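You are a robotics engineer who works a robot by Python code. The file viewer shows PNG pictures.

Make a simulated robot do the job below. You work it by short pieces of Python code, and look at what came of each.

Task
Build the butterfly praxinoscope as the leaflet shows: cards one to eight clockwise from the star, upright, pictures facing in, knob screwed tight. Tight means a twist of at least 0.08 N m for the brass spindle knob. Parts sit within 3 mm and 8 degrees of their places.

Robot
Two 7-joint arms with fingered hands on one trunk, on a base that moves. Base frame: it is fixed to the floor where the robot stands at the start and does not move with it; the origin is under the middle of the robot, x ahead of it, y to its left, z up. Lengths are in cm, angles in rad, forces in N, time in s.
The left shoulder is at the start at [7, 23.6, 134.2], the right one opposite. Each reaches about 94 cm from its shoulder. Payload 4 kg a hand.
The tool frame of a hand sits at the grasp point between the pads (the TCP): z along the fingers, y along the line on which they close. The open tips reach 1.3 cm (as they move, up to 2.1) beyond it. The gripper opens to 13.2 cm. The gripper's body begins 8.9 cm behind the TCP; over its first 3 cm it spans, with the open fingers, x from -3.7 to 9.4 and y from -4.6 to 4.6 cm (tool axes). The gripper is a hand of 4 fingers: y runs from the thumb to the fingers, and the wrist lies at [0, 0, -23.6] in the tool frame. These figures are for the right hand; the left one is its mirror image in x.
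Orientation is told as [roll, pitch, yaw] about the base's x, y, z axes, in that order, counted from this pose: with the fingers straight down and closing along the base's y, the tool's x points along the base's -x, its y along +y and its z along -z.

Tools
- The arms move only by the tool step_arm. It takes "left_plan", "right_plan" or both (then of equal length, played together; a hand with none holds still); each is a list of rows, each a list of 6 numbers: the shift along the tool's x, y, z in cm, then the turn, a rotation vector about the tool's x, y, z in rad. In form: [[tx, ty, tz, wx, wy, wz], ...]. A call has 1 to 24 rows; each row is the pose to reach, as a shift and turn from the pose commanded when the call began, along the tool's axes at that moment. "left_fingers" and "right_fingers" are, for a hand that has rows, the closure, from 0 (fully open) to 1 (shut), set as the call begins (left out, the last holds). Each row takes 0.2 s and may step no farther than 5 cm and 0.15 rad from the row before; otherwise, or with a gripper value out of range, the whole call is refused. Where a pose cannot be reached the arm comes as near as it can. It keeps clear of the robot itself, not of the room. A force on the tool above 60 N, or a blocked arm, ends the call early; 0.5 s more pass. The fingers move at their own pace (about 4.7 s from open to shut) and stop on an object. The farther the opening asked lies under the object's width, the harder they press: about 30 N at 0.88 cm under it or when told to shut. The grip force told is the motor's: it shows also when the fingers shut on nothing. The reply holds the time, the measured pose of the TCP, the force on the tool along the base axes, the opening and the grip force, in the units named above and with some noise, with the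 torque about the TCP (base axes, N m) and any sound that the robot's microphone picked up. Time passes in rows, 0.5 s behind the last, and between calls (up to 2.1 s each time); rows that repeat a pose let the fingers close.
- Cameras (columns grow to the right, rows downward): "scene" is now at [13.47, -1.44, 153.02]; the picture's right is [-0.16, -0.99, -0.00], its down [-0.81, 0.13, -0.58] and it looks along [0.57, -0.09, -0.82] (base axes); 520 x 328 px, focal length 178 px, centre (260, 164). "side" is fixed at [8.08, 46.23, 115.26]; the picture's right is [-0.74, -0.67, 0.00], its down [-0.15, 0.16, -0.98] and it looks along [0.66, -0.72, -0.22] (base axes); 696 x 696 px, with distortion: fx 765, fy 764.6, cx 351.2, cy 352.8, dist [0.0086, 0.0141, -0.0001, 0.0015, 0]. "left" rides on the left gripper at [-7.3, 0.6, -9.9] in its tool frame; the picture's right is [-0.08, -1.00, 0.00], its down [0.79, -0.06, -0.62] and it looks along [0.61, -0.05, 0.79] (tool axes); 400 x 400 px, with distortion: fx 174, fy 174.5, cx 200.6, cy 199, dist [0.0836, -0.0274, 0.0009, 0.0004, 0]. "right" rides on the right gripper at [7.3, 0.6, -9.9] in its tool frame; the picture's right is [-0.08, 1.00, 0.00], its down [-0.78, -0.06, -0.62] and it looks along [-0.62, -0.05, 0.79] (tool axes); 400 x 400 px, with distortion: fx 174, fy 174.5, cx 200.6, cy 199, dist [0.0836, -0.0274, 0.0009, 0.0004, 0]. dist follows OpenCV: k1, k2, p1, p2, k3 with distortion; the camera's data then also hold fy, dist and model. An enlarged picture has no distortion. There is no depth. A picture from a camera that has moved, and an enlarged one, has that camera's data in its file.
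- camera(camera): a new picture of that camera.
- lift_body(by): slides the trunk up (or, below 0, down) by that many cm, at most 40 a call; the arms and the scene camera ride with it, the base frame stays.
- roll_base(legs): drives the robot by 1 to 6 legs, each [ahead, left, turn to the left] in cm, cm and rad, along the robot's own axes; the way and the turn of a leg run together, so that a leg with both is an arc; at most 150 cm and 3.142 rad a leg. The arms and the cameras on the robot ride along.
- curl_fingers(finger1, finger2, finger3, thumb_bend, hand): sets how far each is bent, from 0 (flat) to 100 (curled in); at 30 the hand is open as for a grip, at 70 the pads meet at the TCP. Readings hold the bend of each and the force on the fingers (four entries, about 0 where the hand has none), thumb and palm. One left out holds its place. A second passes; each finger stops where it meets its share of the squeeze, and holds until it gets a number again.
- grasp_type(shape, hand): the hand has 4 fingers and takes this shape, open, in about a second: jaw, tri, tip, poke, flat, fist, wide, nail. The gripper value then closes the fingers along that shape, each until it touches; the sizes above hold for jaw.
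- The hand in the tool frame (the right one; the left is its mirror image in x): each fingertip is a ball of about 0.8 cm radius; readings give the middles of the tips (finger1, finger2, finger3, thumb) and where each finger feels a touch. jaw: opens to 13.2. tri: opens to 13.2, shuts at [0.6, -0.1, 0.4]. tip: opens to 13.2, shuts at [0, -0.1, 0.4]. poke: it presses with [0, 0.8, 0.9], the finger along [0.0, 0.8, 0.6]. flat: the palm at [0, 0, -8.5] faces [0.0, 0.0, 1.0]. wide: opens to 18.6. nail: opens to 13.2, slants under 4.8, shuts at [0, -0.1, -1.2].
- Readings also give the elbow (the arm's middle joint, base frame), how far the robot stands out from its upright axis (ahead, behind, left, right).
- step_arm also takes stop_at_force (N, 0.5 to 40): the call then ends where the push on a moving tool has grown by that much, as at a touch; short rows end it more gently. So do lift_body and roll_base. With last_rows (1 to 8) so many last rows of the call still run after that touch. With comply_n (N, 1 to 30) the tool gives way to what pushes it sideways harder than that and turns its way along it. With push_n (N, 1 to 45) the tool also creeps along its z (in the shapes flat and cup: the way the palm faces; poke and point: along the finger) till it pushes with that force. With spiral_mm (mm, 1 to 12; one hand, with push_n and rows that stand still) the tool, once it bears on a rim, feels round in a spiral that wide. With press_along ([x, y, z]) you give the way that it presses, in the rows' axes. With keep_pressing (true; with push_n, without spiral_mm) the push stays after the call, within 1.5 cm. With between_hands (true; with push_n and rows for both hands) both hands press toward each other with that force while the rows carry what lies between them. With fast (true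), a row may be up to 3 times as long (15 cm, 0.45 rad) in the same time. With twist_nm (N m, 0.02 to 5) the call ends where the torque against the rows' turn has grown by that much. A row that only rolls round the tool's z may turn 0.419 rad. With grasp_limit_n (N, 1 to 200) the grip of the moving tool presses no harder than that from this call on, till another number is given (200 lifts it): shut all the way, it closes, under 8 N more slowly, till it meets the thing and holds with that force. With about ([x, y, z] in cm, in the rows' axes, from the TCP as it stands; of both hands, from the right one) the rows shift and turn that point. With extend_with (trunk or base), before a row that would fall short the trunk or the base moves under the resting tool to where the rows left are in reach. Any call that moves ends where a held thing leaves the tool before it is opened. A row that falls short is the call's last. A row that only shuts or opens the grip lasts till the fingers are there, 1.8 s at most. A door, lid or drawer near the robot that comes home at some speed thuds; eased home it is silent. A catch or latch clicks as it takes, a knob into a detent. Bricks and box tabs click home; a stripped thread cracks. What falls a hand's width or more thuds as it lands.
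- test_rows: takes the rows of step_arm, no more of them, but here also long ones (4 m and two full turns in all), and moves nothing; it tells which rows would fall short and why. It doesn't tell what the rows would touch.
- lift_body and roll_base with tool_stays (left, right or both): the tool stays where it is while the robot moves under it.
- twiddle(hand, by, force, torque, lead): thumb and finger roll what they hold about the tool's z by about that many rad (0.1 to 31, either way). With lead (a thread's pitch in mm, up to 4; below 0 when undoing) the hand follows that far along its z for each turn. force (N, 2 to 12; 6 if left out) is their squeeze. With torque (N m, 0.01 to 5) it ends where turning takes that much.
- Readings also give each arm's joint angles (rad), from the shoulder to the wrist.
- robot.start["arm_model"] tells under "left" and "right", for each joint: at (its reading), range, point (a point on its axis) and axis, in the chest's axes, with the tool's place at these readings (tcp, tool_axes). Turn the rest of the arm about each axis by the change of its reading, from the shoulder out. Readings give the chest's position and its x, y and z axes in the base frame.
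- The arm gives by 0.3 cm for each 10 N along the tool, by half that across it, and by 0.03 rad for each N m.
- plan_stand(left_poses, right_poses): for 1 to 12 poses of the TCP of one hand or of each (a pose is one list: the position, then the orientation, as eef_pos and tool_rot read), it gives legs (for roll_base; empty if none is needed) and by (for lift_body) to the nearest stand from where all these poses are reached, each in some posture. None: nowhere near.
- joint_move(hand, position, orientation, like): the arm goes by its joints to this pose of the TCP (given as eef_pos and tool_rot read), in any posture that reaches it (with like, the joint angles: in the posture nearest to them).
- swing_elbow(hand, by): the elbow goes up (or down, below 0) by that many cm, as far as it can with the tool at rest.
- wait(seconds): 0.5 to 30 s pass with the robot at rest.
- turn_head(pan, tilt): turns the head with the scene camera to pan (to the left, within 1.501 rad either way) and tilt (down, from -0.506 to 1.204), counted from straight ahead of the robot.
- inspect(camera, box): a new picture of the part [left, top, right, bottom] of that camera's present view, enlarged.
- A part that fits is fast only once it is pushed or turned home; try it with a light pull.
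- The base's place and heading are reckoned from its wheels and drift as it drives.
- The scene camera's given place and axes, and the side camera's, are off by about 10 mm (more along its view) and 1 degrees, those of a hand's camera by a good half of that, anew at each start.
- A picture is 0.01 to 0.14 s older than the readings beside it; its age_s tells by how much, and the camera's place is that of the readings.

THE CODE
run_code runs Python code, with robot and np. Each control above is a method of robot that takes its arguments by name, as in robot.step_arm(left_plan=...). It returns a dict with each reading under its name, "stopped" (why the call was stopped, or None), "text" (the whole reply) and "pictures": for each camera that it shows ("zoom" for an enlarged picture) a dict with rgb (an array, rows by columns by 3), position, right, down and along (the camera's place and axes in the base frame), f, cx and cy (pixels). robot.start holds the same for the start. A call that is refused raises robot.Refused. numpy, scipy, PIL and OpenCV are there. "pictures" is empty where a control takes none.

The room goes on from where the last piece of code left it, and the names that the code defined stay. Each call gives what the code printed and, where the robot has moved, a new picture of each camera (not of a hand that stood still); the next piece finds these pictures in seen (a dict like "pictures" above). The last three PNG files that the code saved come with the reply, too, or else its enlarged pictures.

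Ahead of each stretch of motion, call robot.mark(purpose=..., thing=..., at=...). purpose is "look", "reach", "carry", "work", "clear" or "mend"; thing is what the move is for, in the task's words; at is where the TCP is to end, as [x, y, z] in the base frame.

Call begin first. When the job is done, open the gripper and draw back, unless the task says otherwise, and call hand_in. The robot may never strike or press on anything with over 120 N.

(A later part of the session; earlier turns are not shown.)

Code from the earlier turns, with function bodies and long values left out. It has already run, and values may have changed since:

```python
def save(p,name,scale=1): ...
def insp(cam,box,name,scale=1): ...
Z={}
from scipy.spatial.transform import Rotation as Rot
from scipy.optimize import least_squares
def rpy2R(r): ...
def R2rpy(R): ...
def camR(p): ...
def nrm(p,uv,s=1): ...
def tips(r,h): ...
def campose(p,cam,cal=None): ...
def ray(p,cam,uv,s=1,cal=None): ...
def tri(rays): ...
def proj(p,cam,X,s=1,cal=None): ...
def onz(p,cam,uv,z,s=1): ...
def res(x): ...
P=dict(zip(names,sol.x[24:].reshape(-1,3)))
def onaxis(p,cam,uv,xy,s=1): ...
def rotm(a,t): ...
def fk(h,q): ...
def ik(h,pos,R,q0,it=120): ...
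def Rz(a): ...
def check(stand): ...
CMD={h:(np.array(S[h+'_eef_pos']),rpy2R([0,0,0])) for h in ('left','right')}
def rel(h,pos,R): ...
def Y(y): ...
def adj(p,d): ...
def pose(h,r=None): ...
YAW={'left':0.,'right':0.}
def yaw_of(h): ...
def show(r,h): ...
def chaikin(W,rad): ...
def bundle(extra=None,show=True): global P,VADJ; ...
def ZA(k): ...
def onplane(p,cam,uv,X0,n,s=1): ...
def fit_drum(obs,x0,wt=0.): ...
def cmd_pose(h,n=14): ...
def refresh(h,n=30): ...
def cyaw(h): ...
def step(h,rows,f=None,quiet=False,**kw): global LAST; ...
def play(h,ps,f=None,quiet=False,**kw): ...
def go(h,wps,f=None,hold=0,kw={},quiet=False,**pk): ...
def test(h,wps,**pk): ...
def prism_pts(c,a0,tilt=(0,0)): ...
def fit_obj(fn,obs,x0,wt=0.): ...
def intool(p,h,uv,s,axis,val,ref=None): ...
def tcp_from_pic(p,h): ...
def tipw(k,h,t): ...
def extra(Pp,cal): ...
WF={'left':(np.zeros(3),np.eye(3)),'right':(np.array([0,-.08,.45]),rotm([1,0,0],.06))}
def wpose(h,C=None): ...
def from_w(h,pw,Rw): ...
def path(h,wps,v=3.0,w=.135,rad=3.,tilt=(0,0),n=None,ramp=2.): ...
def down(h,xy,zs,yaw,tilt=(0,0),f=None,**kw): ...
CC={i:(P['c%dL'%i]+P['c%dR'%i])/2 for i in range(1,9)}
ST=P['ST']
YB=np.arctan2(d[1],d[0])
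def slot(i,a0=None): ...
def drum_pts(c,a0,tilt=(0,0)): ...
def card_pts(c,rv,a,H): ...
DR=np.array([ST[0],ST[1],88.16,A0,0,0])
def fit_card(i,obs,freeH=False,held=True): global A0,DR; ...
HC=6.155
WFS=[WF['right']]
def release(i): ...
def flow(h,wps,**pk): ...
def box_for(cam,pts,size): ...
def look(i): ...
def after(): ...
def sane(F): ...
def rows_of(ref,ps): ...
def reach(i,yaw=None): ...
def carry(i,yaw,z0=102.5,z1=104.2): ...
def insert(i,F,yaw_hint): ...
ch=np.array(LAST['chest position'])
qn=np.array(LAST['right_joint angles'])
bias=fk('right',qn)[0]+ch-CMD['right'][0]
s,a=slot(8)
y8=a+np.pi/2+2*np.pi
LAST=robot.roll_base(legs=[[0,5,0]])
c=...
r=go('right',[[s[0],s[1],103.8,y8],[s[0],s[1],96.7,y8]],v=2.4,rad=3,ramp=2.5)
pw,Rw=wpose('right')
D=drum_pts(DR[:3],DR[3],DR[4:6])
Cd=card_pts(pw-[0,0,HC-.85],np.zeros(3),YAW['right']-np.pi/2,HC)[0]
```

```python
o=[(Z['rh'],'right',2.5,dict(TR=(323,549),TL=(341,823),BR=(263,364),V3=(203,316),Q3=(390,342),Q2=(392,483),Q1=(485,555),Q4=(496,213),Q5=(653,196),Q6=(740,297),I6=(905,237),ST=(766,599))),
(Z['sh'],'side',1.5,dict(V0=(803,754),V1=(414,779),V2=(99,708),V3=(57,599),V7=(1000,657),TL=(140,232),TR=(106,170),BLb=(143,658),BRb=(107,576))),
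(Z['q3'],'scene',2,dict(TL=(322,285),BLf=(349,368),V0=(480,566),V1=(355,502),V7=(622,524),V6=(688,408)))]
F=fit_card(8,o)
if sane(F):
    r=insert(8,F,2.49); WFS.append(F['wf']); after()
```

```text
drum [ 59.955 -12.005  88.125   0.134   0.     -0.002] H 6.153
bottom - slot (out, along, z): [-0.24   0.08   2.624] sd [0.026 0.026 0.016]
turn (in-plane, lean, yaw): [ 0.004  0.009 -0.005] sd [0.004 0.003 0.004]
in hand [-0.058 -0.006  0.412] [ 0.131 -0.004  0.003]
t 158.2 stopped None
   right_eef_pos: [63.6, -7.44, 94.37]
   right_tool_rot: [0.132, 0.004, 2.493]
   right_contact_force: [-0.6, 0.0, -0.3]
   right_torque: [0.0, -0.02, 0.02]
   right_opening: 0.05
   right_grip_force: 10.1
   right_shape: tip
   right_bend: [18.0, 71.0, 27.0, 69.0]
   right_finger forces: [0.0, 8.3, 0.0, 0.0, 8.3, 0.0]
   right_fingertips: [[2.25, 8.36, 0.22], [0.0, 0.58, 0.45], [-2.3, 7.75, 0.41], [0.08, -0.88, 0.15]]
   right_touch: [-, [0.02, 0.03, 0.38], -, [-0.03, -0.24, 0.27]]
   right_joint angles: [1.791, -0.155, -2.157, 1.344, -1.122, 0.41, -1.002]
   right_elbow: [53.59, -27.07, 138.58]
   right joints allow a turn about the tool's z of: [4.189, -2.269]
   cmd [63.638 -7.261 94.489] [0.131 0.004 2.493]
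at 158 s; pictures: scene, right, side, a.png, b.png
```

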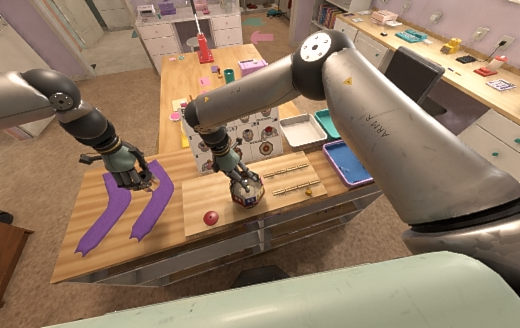

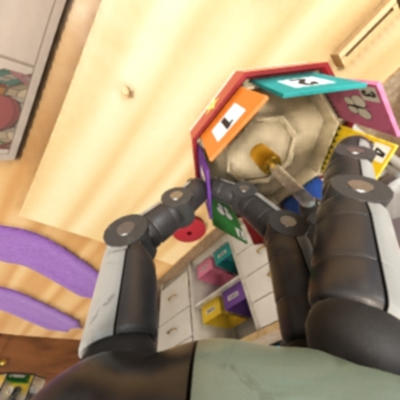

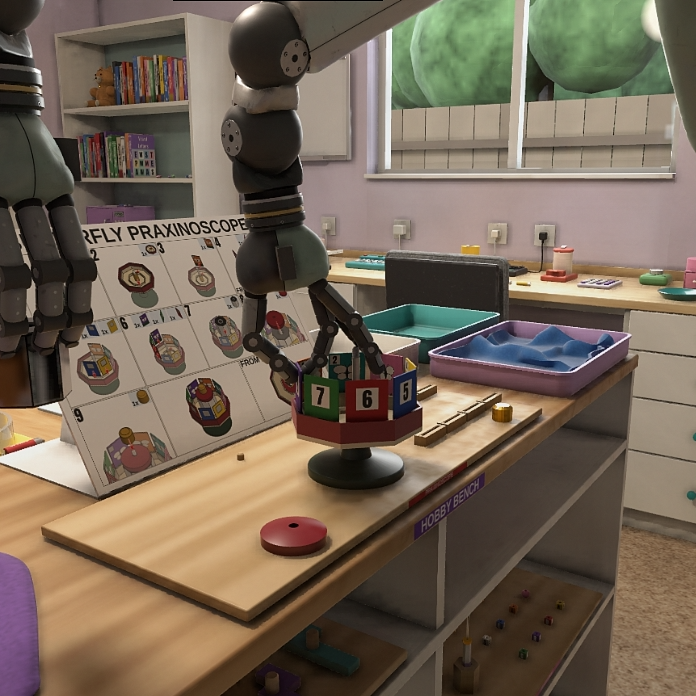

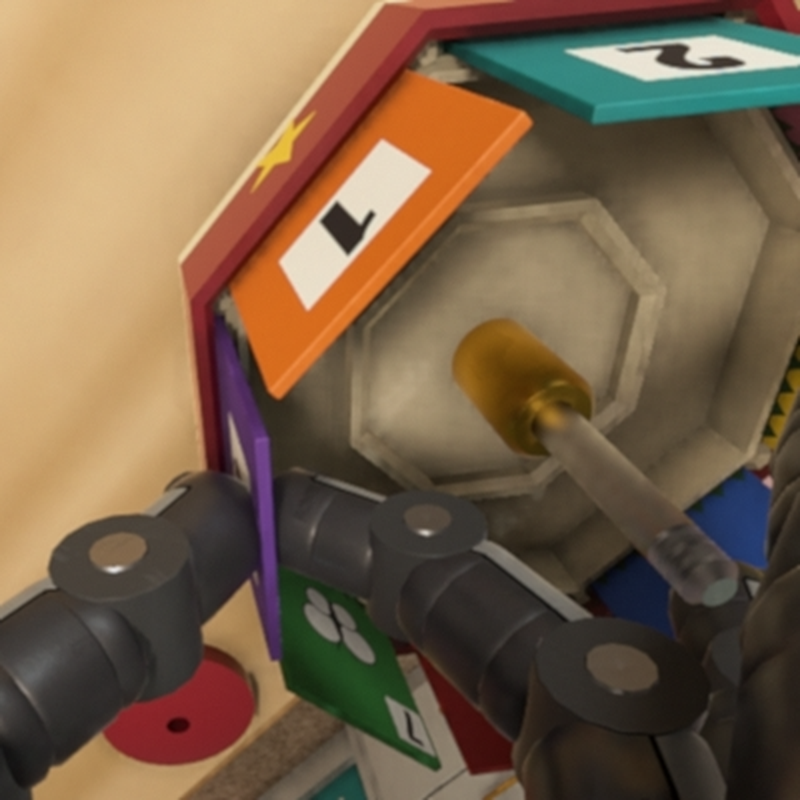

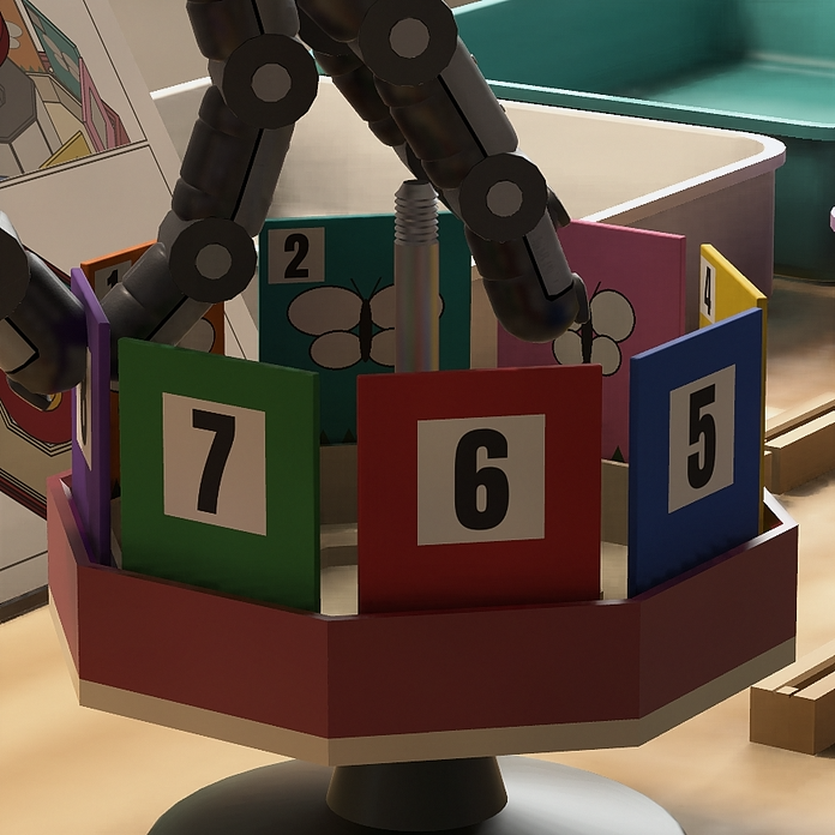

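```python
release(8)
KT=P['KT']; p=wpose('right')[0]
robot.mark(purpose='reach',thing='brass spindle knob',at=[float(KT[0]),float(KT[1]),84.85])
WF['right']=(np.array([0,-.08,.42]),np.eye(3)); p=wpose('right')[0]
r=flow('right',[[p[0],p[1],101.5,YAW['right'],.131,0],[KT[0],KT[1],97,3.15],[KT[0],KT[1],89.5,3.15]],v=2.8,rad=[3,5],ramp=2.5,w=.14)
Z['rk']=insp('right',[110,50,310,250],'a.png',2); print(proj(Z['rk'],'right',KT,2))
Z['sh']=insp('side',[283,315,429,461],'b.png',1.5)
Z['q3']=insp('scene',[205,160,292,215],'c.png',2)
```

```text
t 164.5 stopped None
   right_eef_pos: [57.43, -37.54, 89.79]
   right_tool_rot: [0.001, 0.0, -3.138]
   right_contact_force: [-0.8, 1.0, 0.1]
   right_torque: [-0.02, 0.02, 0.0]
   right_opening: 1.66
   right_grip_force: 0.0
   right_shape: tip
   right_bend: [0.0, 65.0, 1.0, 65.0]
   right_finger forces: [0.0, 0.0, 0.0, 0.1, 0.0, 0.0]
   right_fingertips: [[2.28, 10.27, -1.33], [0.03, 1.61, 0.5], [-2.34, 10.15, -1.07], [0.04, -1.72, 0.4]]
   right_joint angles: [1.719, 0.838, -2.168, 2.005, -1.084, -0.11, -2.033]
   right_elbow: [45.42, -59.52, 134.74]
   right joints allow a turn about the tool's z of: [5.061, -1.047]
   cmd [ 57.353 -37.589  89.92 ] [ 0.     0.    -3.133]
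[386.143 438.851]
at 165 s; pictures: scene, right, side, a.png, b.png, c.png
```

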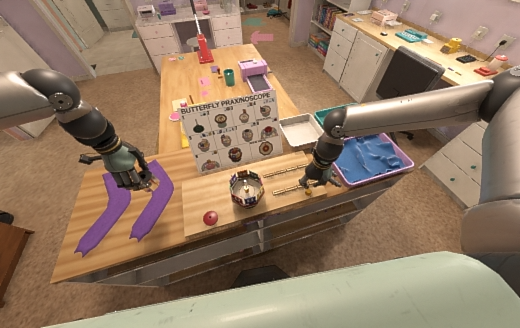

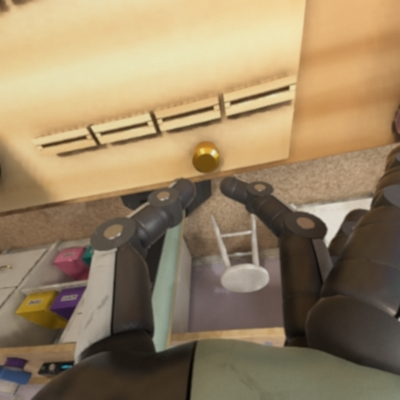

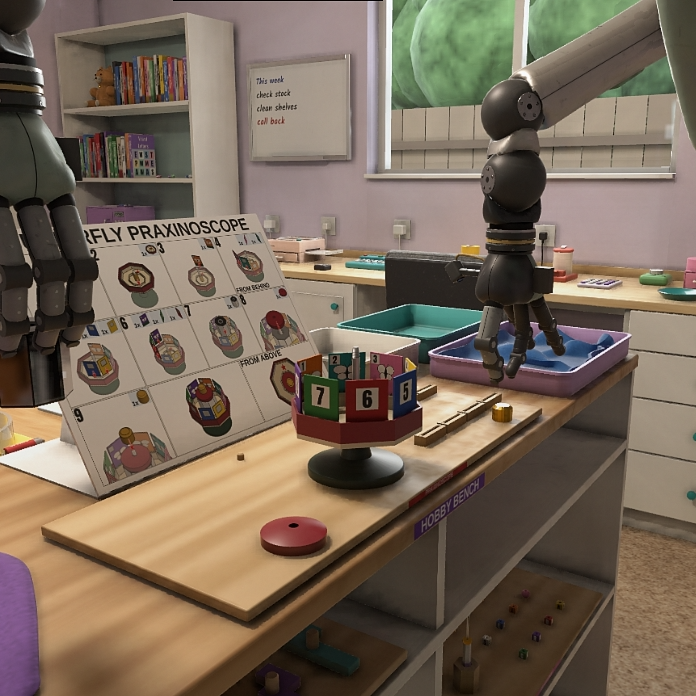

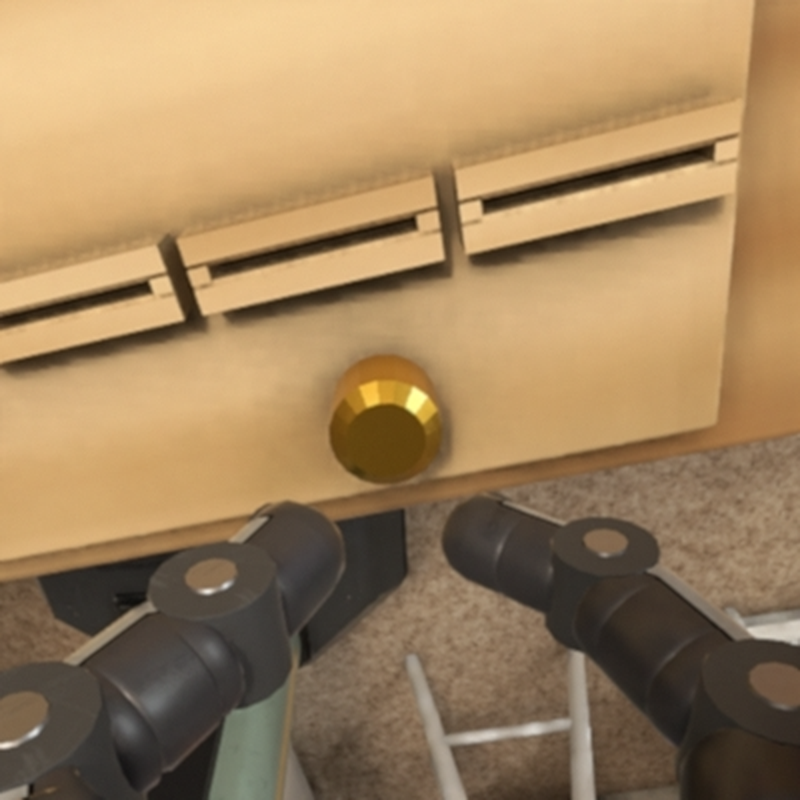

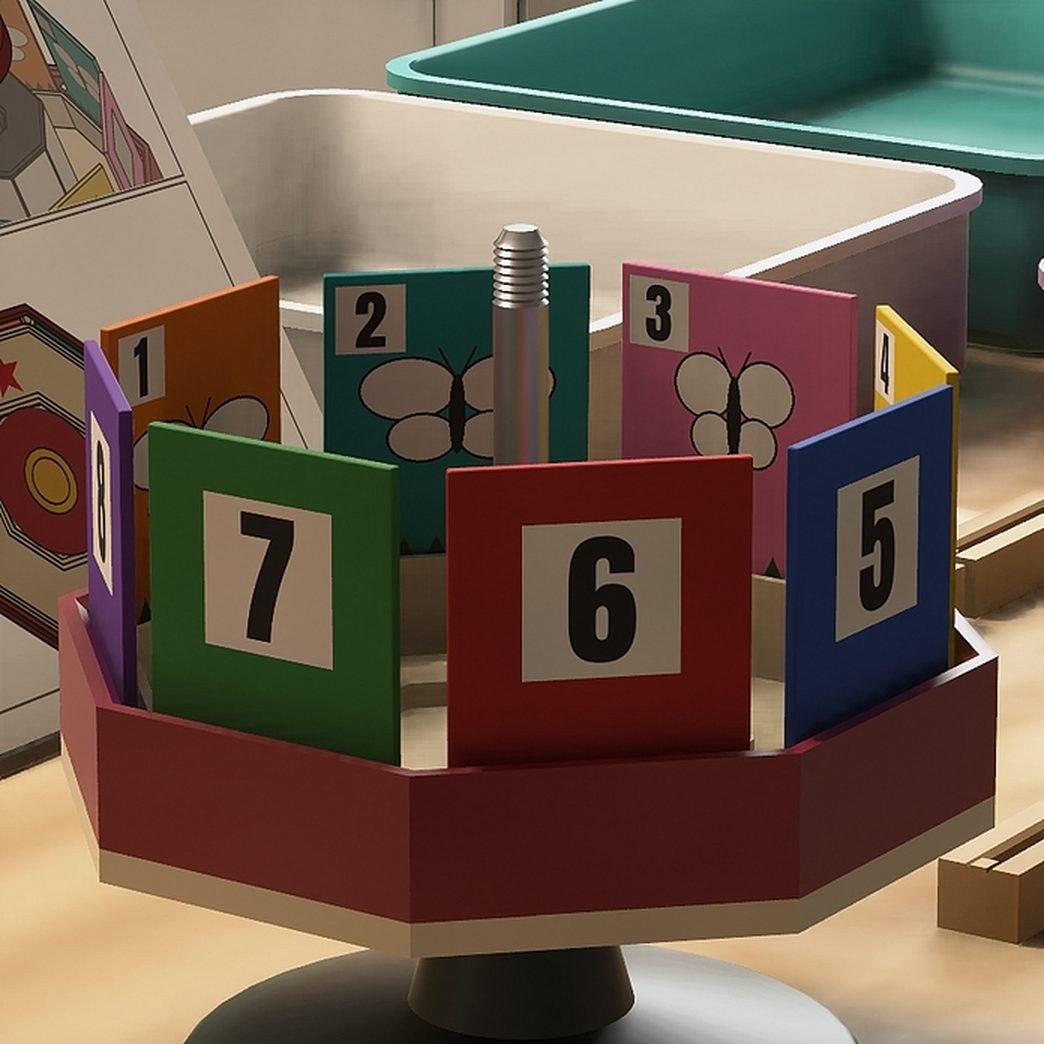

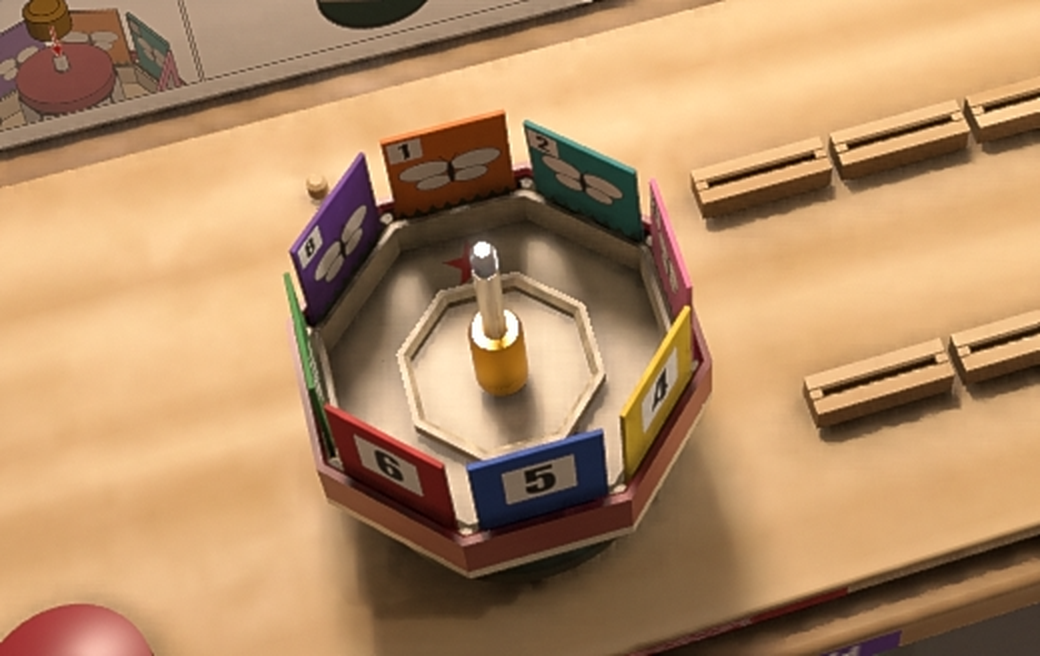

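```python
Z['lp']=insp('left',[145,125,255,235],'a.png',2.5)
print(CMD['left'][0],R2rpy(CMD['left'][1]),LAST['left_eef_pos'],LAST['left_finger forces'],LAST['left_fingertips'])
xd,e=fit_drum([(Z['sh'],'side',1.5,dict(V0=(799,755),V1=(409,779),V2=(96,708),V3=(58,598),V7=(999,658))),(Z['q3'],'scene',2,dict(Q1=(409,426),Q2=(396,356),Q3=(438,292),Q4=(515,272),Q5=(585,304),Q6=(606,371),V0=(465,546),V1=(318,472),V7=(633,499),V6=(712,362)))],DR,300); print(xd,e)
```

```text
[ 63.063  21.12  103.487] [0.001 0.    1.549] [63.15, 21.15, 103.51] [1.7, 6.2, 2.7, 0.0, 10.0, 0.0] [[-2.3, 2.65, 0.41], [0.04, 3.48, 0.52], [2.24, 2.73, 0.59], [-0.01, -3.4, 0.29]]
[ 59.924 -11.963  88.148   0.126  -0.001  -0.002] 1.4167784029431978
at 165 s; pictures: a.png
```

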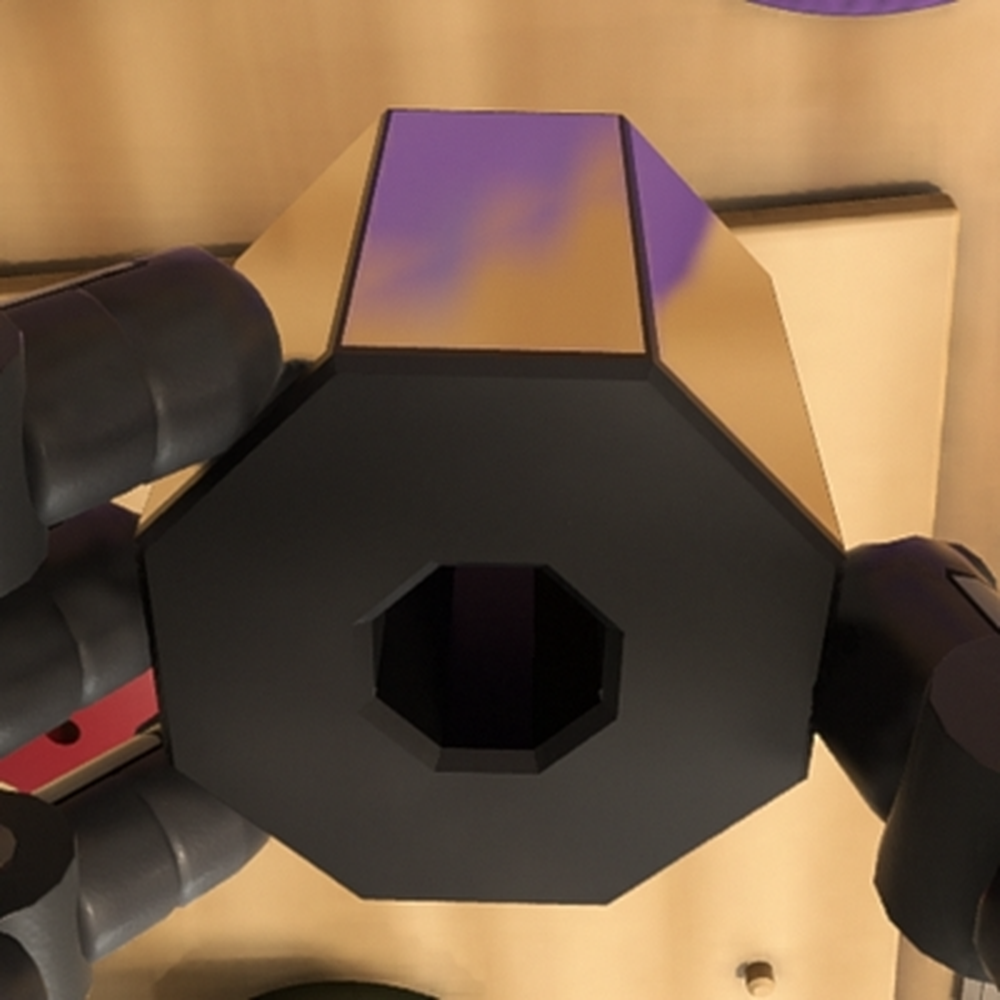

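```python
DR=xd; A0=xd[3]
PR=[2.87,1.17]
def prism_pts(c,a0,tilt=(0,0),pr=None):
    pr=PR if pr is None else pr
    R=Rot.from_rotvec([tilt[0],tilt[1],0]).as_matrix(); d={}
    for i in range(8):
        e=np.array([np.cos(a0+i*np.pi/4),np.sin(a0+i*np.pi/4),0])
        d['T%d'%i]=pr[0]*e; d['M%d'%i]=3.03*e-[0,0,.15]; d['N%d'%i]=3.03*e-[0,0,5.47]; d['H%d'%i]=pr[1]*e
    d['MT']=np.zeros(3)
    return {k:np.array(c)+R@v for k,v in d.items()}
LP_=dict(T0=(648,378),T1=(338,372),T2=(147,548),T3=(172,767),T4=(362,898),T5=(610,905),T6=(808,776),T7=(837,563),M0=(652,356),M1=(338,350),M2=(136,535),M7=(845,550),N0=(622,115),N1=(387,110),N7=(769,272),H0=(550,563),H1=(437,561),H2=(355,626),H3=(358,713),H4=(435,771),H5=(541,773),H6=(618,718),H7=(624,632))
pt,Rt=tcp_from_pic(Z['lp'],'left')
def f(x):
    D=prism_pts(x[:3],x[3],x[4:6],x[6:8]); return np.concatenate([proj(Z['lp'],'left',D[n],2.5)-uv for n,uv in LP_.items()])
so=least_squares(f,list(pt)+[1.6-np.pi/8,0,0]+PR); x=so.x; print(x,np.sqrt(np.mean(so.fun**2))); PR=list(x[6:8])
Rp=Rot.from_rotvec([x[4],x[5],0]).as_matrix()@Y(x[3]+np.pi/8)
WF['left']=(Rt.T@(x[:3]-pt),Rt.T@Rp); print(WF['left'][0],Rot.from_matrix(WF['left'][1]).as_rotvec(),pt-CMD['left'][0])
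yp=A0+np.pi/2
assert np.linalg.norm(WF['left'][0])<.8 and np.linalg.norm(x[4:6])<.06
robot.mark(purpose='carry',thing='mirror prism',at=list(map(float,from_w('left',[ST[0],ST[1],94.36],Y(yp))[0])))
ps=path('left',[[ST[0]+.3,ST[1]+4,104.6,yp],[ST[0],ST[1],104.3,yp],[ST[0],ST[1],102.9,yp]],v=3.2,rad=[3,1.2],ramp=3)
r=play('left',ps,right_plan=[[0.]*6]*len(ps),right_fingers=0.68)
Z['lp']=insp('left',[100,60,310,270],'a.png',2.5)
Z['sh']=insp('side',[270,280,440,450],'b.png',1.5)
Z['q3']=insp('scene',[205,155,292,210],'c.png',2)
D=prism_pts(wpose('left')[0],yp-np.pi/8)
for k,c,s_ in (('sh','side',1.5),('q3','scene',2)):
    print(k,{n:tuple(np.round(proj(Z[k],c,X,s_)).astype(int).tolist()) for n,X in D.items() if n[0] in 'MN'})
```

```text
[ 62.999  21.04  103.674   1.204  -0.013  -0.01    2.945   1.182] 2.0747370626313253
[ 0.065  0.067 -0.38 ] [ 0.015  0.013 -0.049] [ 0.003 -0.017 -0.193]
t 168.4 stopped None
   left_eef_pos: [59.87, -12.01, 102.47]
   left_tool_rot: [0.017, -0.012, 1.646]
   left_contact_force: [0.1, -0.6, -0.8]
   left_torque: [0.01, 0.02, 0.03]
   left_opening: 4.58
   left_grip_force: 10.1
   left_shape: wide
   left_bend: [59.0, 54.0, 59.0, 55.0]
   left_finger forces: [1.7, 6.2, 2.5, 0.0, 9.9, 0.0]
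   left_fingertips: [[-2.3, 2.65, 0.41], [0.04, 3.48, 0.52], [2.24, 2.73, 0.59], [-0.01, -3.4, 0.29]]
   left_touch: [[-1.92, 2.21, 0.52], [0.03, 2.91, 0.51], [1.76, 2.2, 0.47], [-0.04, -2.73, 0.32]]
   left_joint angles: [1.902, 0.155, -1.941, 1.78, -1.203, 0.271, 0.117]
   left_elbow: [53.38, 14.35, 143.46]
   left joints allow a turn about the tool's z of: [3.491, -2.967]
   right joints allow a turn about the tool's z of: [5.061, -1.047]
   cmd [ 59.981 -11.938 102.52 ] [ 0.015 -0.013  1.648]
sh {'M0': (370, 78), 'N0': (373, 398), 'M1': (488, 91), 'N1': (488, 416), 'M2': (630, 86), 'N2': (628, 410), 'M3': (707, 68), 'N3': (705, 385), 'M4': (677, 48), 'N4': (675, 356), 'M5': (564, 37), 'N5': (563, 340), 'M6': (430, 41), 'N6': (432, 345), 'M7': (349, 57), 'N7': (352, 369), 'MT': (527, 54)}
q3 {'M0': (355, 196), 'N0': (378, 293), 'M1': (372, 263), 'N1': (395, 357), 'M2': (443, 297), 'N2': (461, 390), 'M3': (525, 276), 'N3': (538, 369), 'M4': (567, 213), 'N4': (577, 309), 'M5': (546, 148), 'N5': (557, 246), 'M6': (477, 117), 'N6': (492, 217), 'M7': (399, 137), 'N7': (419, 235), 'MT': (460, 202)}
at 168 s; pictures: scene, right, left, side, a.png, b.png, c.png
```

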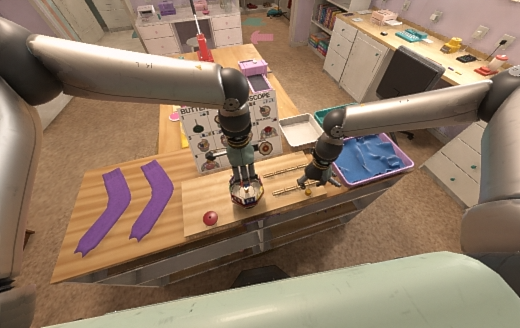

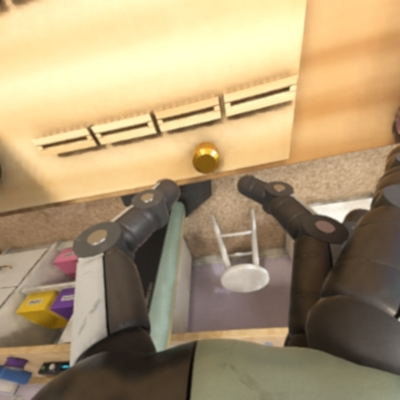

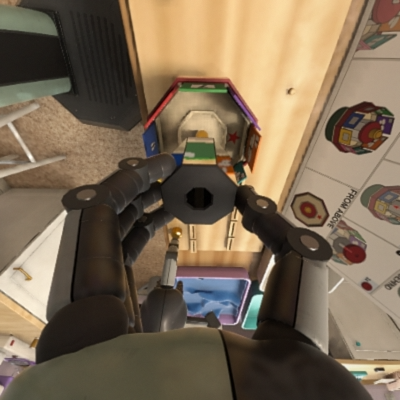

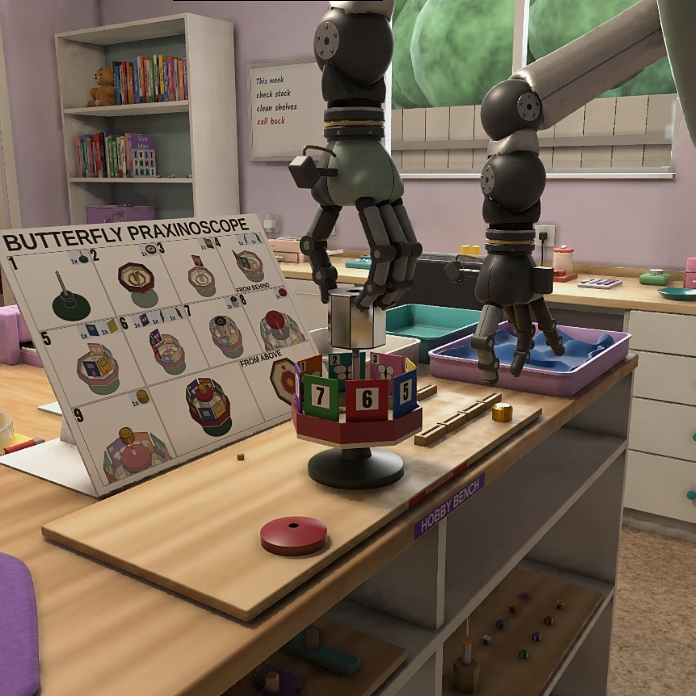

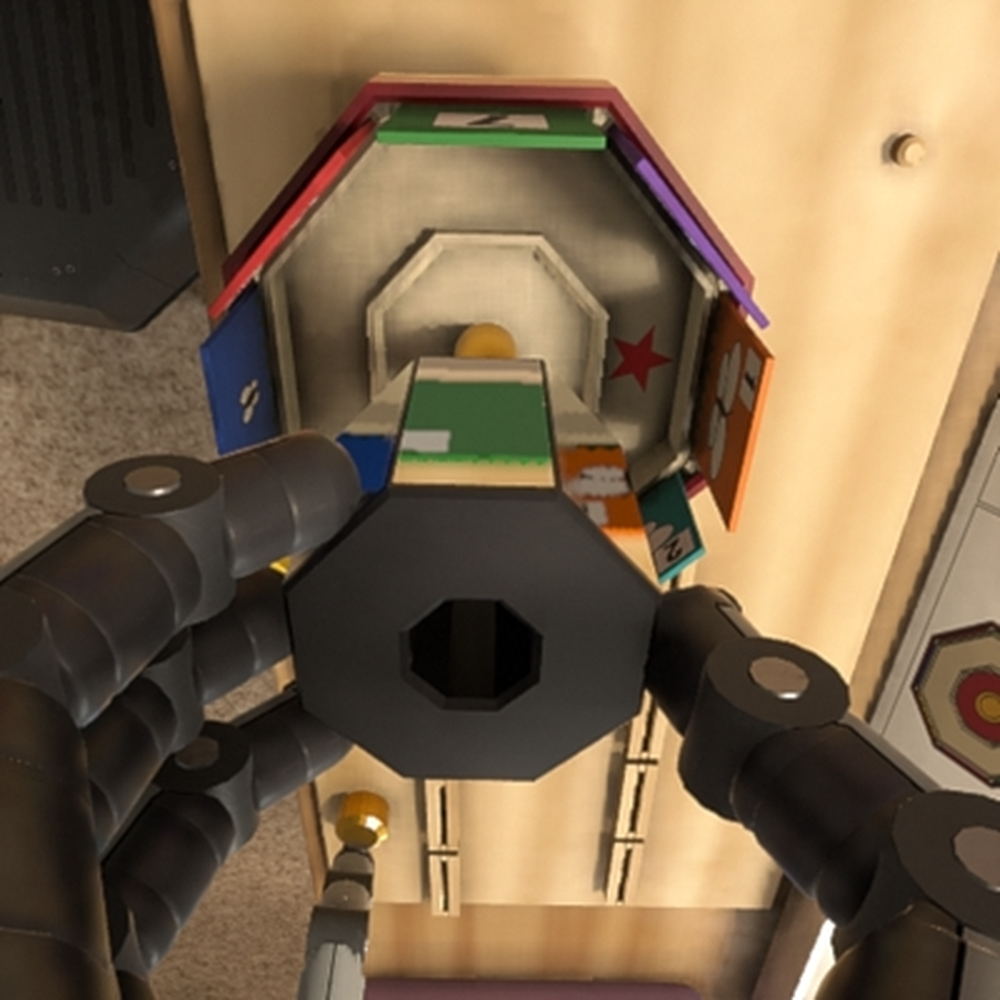

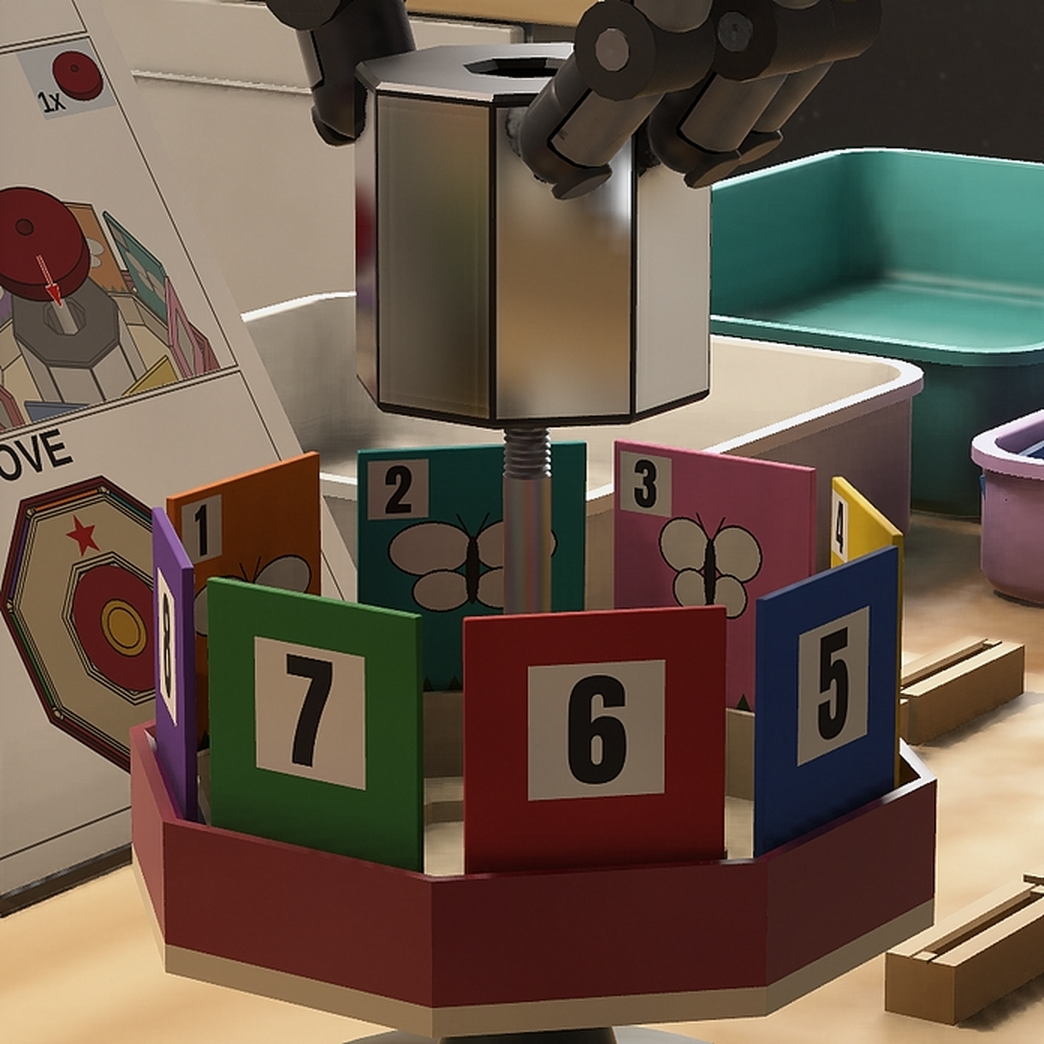

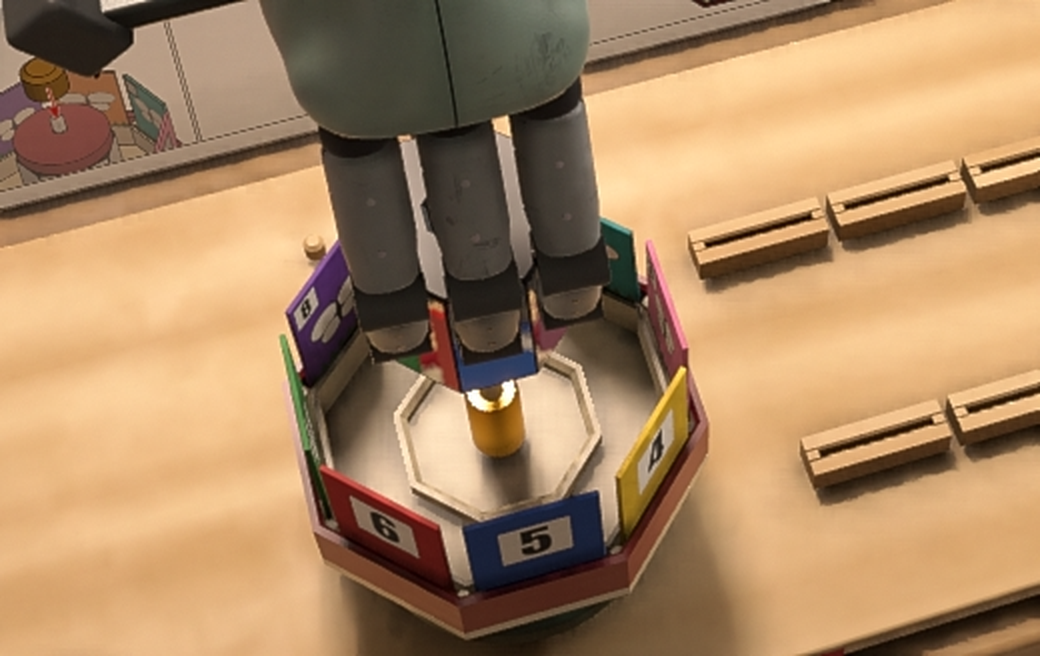

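```python
def fit_part(fn,obs,x0,tiltsd=.1):
    nv=len(obs)
    def f(x):
        D=drum_pts(x[:3],x[3],x[4:6]); D.update(fn(x[6:9],x[9],x[10:12])); D.update(PT=P['PT'],ST=P['ST'],KT=P['KT'])
        r=[]
        for j,(p,c,s,d) in enumerate(obs):
            q=adj(p,x[12+6*j:18+6*j]); r+=[(proj(q,c,D[n],s)-uv)/1.7 for n,uv in d.items()]
        for j,(p,c,s,d) in enumerate(obs): r.append(x[12+6*j:18+6*j]/([.005]*3+[.0001]*3 if c=='side' else [.12]*3+[.003]*3))
        r+=[(x[:3]-[ST[0],ST[1],88.16])/.05,x[4:6]/.005,x[10:12]/tiltsd]
        return np.concatenate(r)
    so=least_squares(f,np.concatenate([DR,x0,np.zeros(6*nv)]),x_scale='jac'); x=so.x
    sd=np.sqrt(np.diag(np.linalg.pinv(so.jac.T@so.jac))); k=0
    for p,c,s,d in obs:
        for n in d:
            e=so.fun[k:k+2]*1.7; k+=2
            if np.abs(e).max()>3.5: print('  residual',c,n,e)
    print('drum',x[:6]); print('part',x[6:12],'sd',sd[6:12]); return x[:6],x[6:12]
o=[(Z['lp'],'left',2.5,dict(M0=(557,488),M1=(390,485),M2=(285,585),M7=(659,593),N0=(541,360),N1=(416,357),T3=(304,708),T4=(404,778),T5=(536,781),T6=(640,713),V1=(372,101),V2=(609,103),Q1=(433,234),Q2=(543,236),Q3=(608,315),Q0=(366,311),PT=(911,153))),
(Z['sh'],'side',1.5,dict(M0=(376,91),M1=(493,104),N0=(379,403),N1=(494,421),N2=(632,416),N3=(709,391),N7=(357,375),M7=(355,68),V0=(767,858),V1=(432,880),V2=(162,818),V3=(130,725),V7=(938,775))),
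(Z['q3'],'scene',2,dict(N2=(463,392),N3=(539,372),Q1=(406,484),Q2=(393,415),Q5=(581,363),Q6=(602,430),V0=(461,605),V1=(314,532),V7=(629,558),V6=(709,421)))]
xd,xp=fit_part(prism_pts,o,list(wpose('left')[0])+[yp-np.pi/8,0,0])
Rp=Rot.from_rotvec([xp[4],xp[5],0]).as_matrix(); print('bottom - drum',xp[:3]+Rp@[0,0,-5.6]-xd[:3],'top',xp[:3]-xd[:3],'yaw',xp[3]+np.pi/8-np.pi/2-xd[3])
```

```text
residual left V1 [-3.118 -9.777]
  residual left V2 [ 4.856 -7.891]
  residual left Q1 [4.108 5.23 ]
  residual left Q2 [-2.017  4.953]
  residual left PT [-4.028  0.853]
  residual side M0 [-1.571 -3.824]
  residual side M1 [-1.082 -4.059]
  residual side N0 [-0.748  3.648]
  residual side N1 [-0.138  3.596]
  residual scene Q1 [5.095 0.302]
drum [ 59.96  -12.041  88.164   0.126   0.003   0.001]
part [ 59.84  -12.022 102.78    1.306  -0.009  -0.002] sd [0.034 0.036 0.018 0.004 0.004 0.003]
bottom - drum [-0.107 -0.029  9.016] top [-0.12   0.019 14.616] yaw 0.0014336500719550893
at 168 s; pictures: none, as the robot has not moved
```

```python
for n in ('V1','V2'): o[0][3].pop(n)
xd,xp=fit_part(prism_pts,o,xp)
Rp=Rot.from_rotvec([xp[4],xp[5],0]).as_matrix(); e=xp[:3]+Rp@[0,0,-5.6]-xd[:3]; print('bottom - drum',e,'yaw',xp[3]+np.pi/8-np.pi/2-xd[3])
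assert np.linalg.norm(e[:2])<.25
p,R=CMD['left']; WF['left']=(R.T@(xp[:3]-p),R.T@Rp@Y(xp[3]+np.pi/8))
zf=88.75+5.55; yp=xd[3]+np.pi/2
r=down('left',xd[:2],zf+np.array([8.3,7.8,7,6,5,4,3.4,3,2.5,1.8,1.2,.8,.55,.3,.12,0,-.08]),yp,stop_at_force=4)
Z['lp']=insp('left',[60,40,350,330],'a.png',2.5)
Z['sh']=insp('side',[270,300,440,470],'b.png',1.5)
D=prism_pts([xd[0],xd[1],zf],yp-np.pi/8)
print({n:tuple(np.round(proj(Z['sh'],'side',X,1.5)).astype(int).tolist()) for n,X in D.items() if n[0] in 'MN'})
```

```text
residual side M0 [-1.053 -3.759]
  residual side M1 [-0.558 -4.207]
  residual side N0 [-0.548  3.783]
  residual side N1 [0.092 3.52 ]
  residual scene Q1 [4.791 0.612]
drum [ 59.94  -12.001  88.205   0.126  -0.001  -0.001]
part [ 59.87  -12.06  102.763   1.307  -0.005  -0.001] sd [0.034 0.037 0.018 0.004 0.004 0.003]
bottom - drum [-0.066 -0.088  8.959] yaw 0.0025053032676451703
t 172.9 stopped None
   left_eef_pos: [60.04, -11.84, 94.02]
   left_tool_rot: [0.019, -0.02, 1.647]
   left_contact_force: [-0.9, -0.1, 1.7]
   left_torque: [-0.04, 0.01, -0.02]
   left_opening: 4.61
   left_grip_force: 10.0
   left_shape: wide
   left_bend: [59.0, 54.0, 59.0, 55.0]
   left_finger forces: [1.8, 6.1, 2.5, 0.1, 9.7, 0.0]
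   left_fingertips: [[-2.3, 2.65, 0.41], [0.04, 3.48, 0.52], [2.24, 2.73, 0.59], [-0.01, -3.4, 0.29]]
   left_touch: [[-1.83, 2.11, 0.47], [-0.01, 2.89, 0.56], [1.81, 2.27, 0.47], [-0.03, -2.67, 0.39]]
   left_joint angles: [1.758, 0.106, -2.049, 1.702, -1.112, 0.141, 0.087]
   left_elbow: [54.79, 13.05, 138.12]
   left joints allow a turn about the tool's z of: [3.316, -2.967]
   cmd [ 60.05  -11.878  93.977] [ 0.015 -0.018  1.646]
{'M0': (373, 468), 'N0': (376, 772), 'M1': (487, 489), 'N1': (488, 798), 'M2': (626, 482), 'N2': (625, 789), 'M3': (702, 452), 'N3': (699, 753), 'M4': (673, 418), 'N4': (671, 712), 'M5': (562, 400), 'N5': (561, 689), 'M6': (431, 406), 'N6': (433, 696), 'M7': (353, 433), 'N7': (355, 730), 'MT': (526, 434)}
at 173 s; pictures: scene, left, side, a.png, b.png
```

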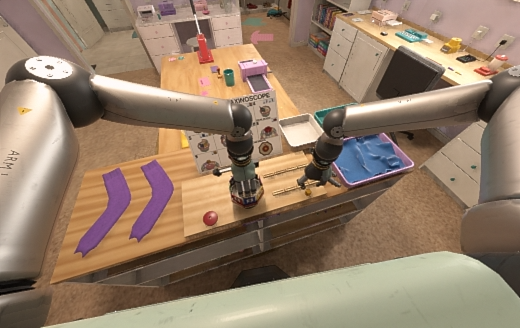

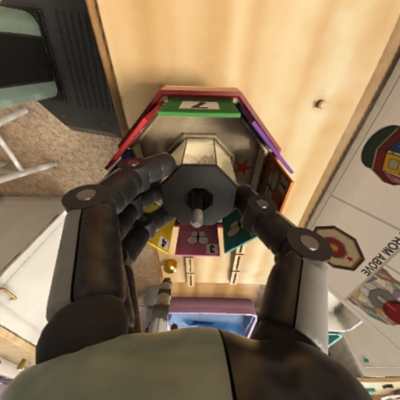

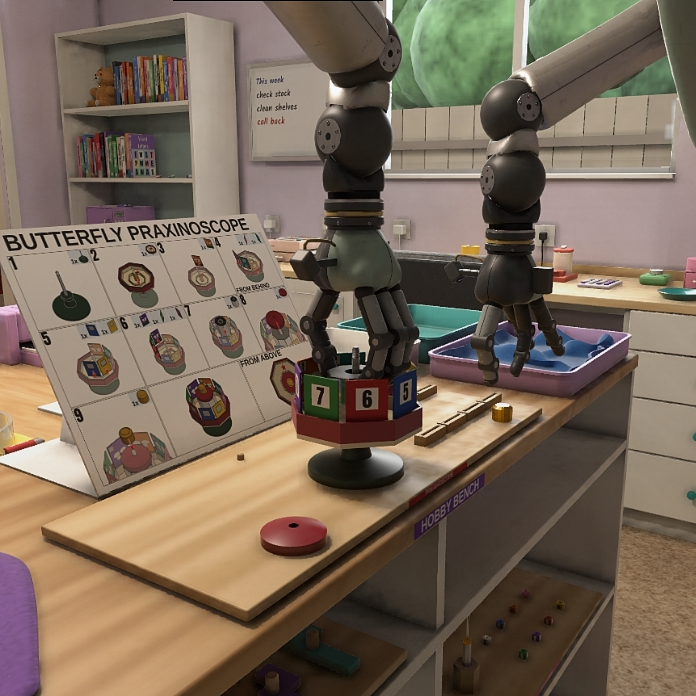

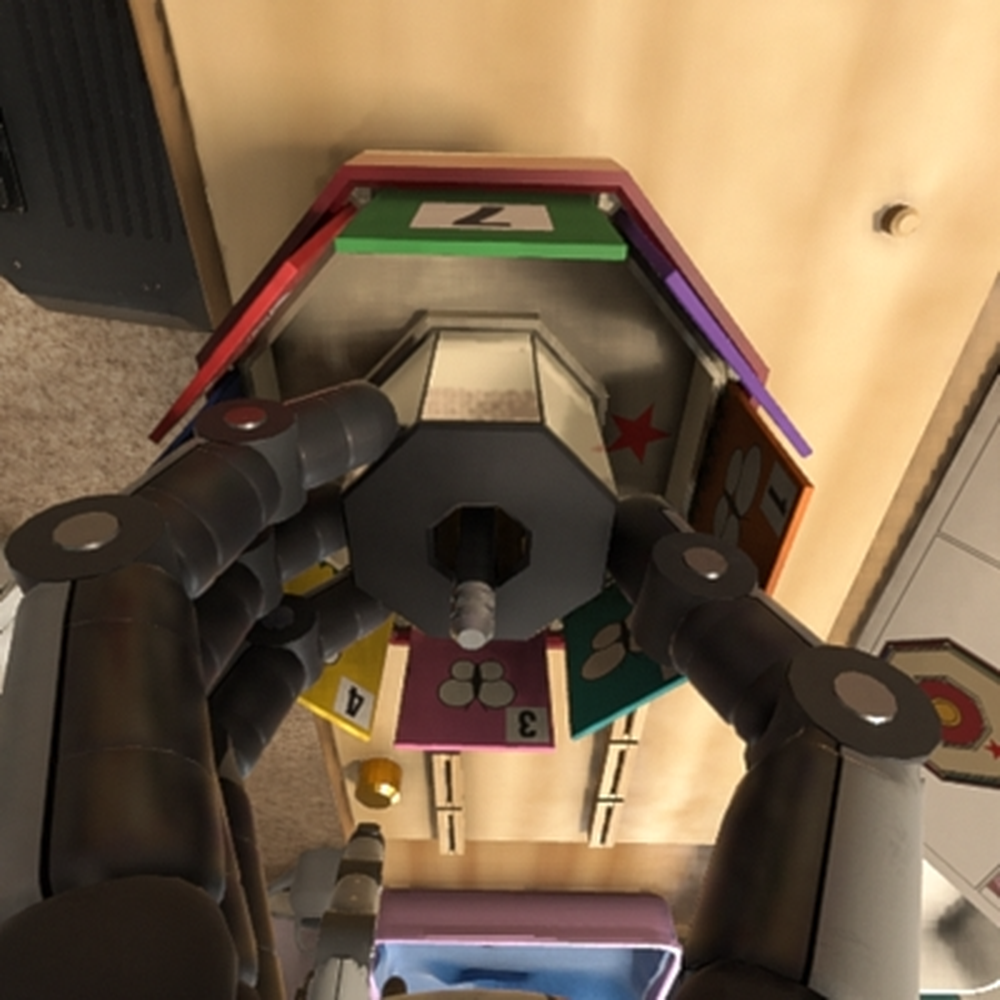

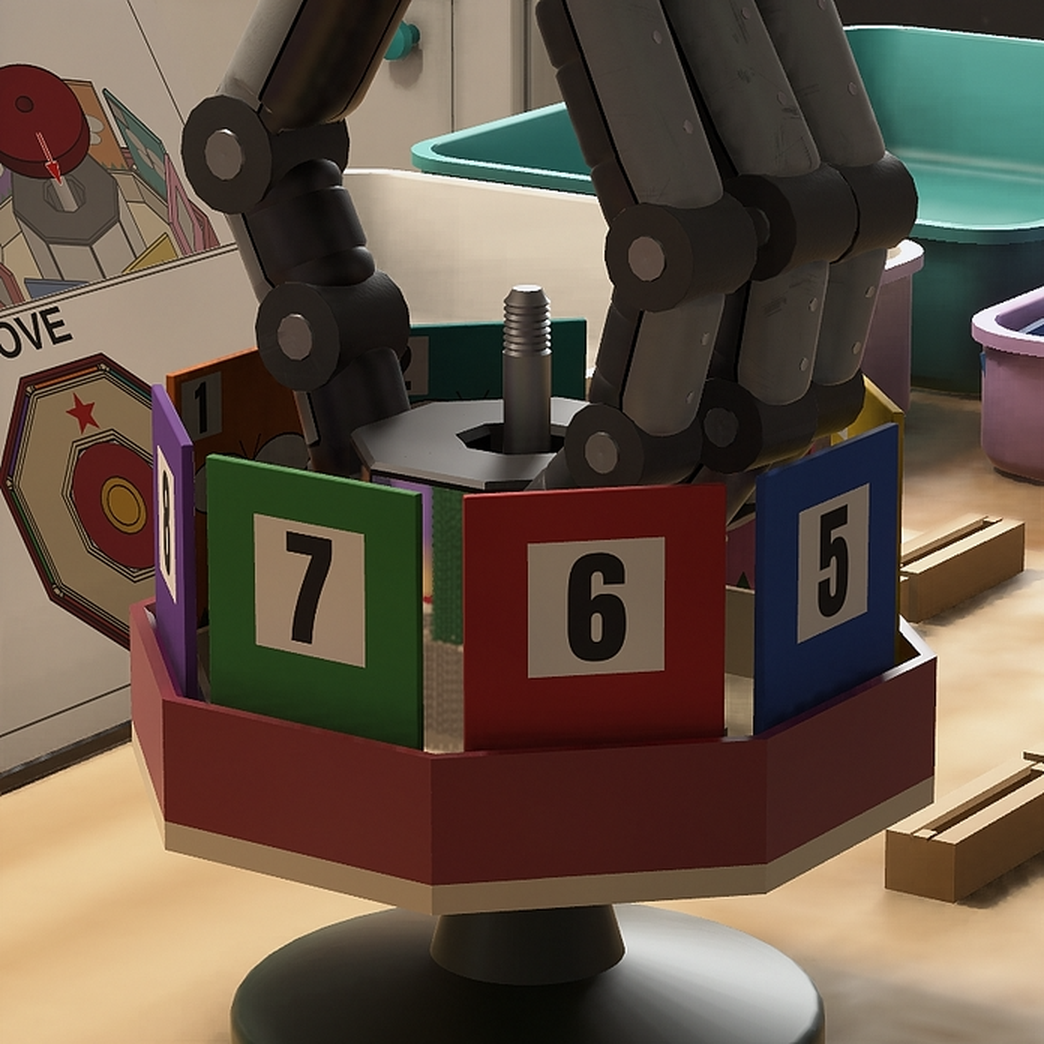

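```python
robot.mark(purpose='clear',thing='mirror prism',at=list(map(float,CMD['left'][0])))
r=step('left',[np.zeros(6)],f=0.675,quiet=True); print(r['left_opening'],r['left_finger forces'],r['left_fingertips'])
assert max(r['left_finger forces'])<.5
WF['left']=(np.array([0,-.05,0]),np.eye(3)); p,R=wpose('left'); e=R2rpy(R); CH=P['CH']
robot.mark(purpose='reach',thing='red cap',at=[float(CH[0]),float(CH[1]),84.6])
r=flow('left',[[p[0],p[1],102,e[2],e[0],e[1]],[CH[0],CH[1],99,1.65],[CH[0],CH[1],89,1.65]],v=2.6,rad=[3.5,4],ramp=3)
Z['lc']=insp('left',[100,40,310,250],'a.png',2.5); print(proj(Z['lc'],'left',CH,2.5))
Z['sh']=insp('side',[235,455,351,571],'b.png',1.5); print(proj(Z['sh'],'side',CH,1.5))
Z['q3']=insp('scene',[195,165,282,235],'c.png',2)
```

```text
6.13 [0.1, 0.0, 0.1, 0.0, 0.0, 0.0] [[-2.4, 3.81, 0.55], [-0.01, 3.9, 0.47], [2.26, 3.81, 0.54], [0.03, -4.1, 0.42]]
t 178.5 stopped None
   left_eef_pos: [53.12, 3.6, 88.91]
   left_tool_rot: [-0.004, -0.003, 1.647]
   left_contact_force: [-0.5, 0.5, 0.7]
   left_torque: [0.01, 0.01, -0.01]
   left_opening: 6.11
   left_grip_force: 0.0
   left_shape: wide
   left_bend: [52.0, 51.0, 52.0, 51.0]
   left_finger forces: [0.0, 0.1, 0.1, 0.0, 0.0, 0.0]
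   left_fingertips: [[-2.4, 3.81, 0.55], [-0.01, 3.9, 0.47], [2.26, 3.81, 0.54], [0.03, -4.1, 0.42]]
   left_joint angles: [1.71, 0.543, -2.192, 2.107, -1.035, -0.169, -0.012]
   left_elbow: [51.07, 27.89, 135.35]
   left joints allow a turn about the tool's z of: [2.967, -3.142]
   cmd [53.241  3.633 89.   ] [0.   0.   1.65]
[477.242 598.772]
[520.651 634.98 ]
at 179 s; pictures: scene, left, side, a.png, b.png, c.png
```

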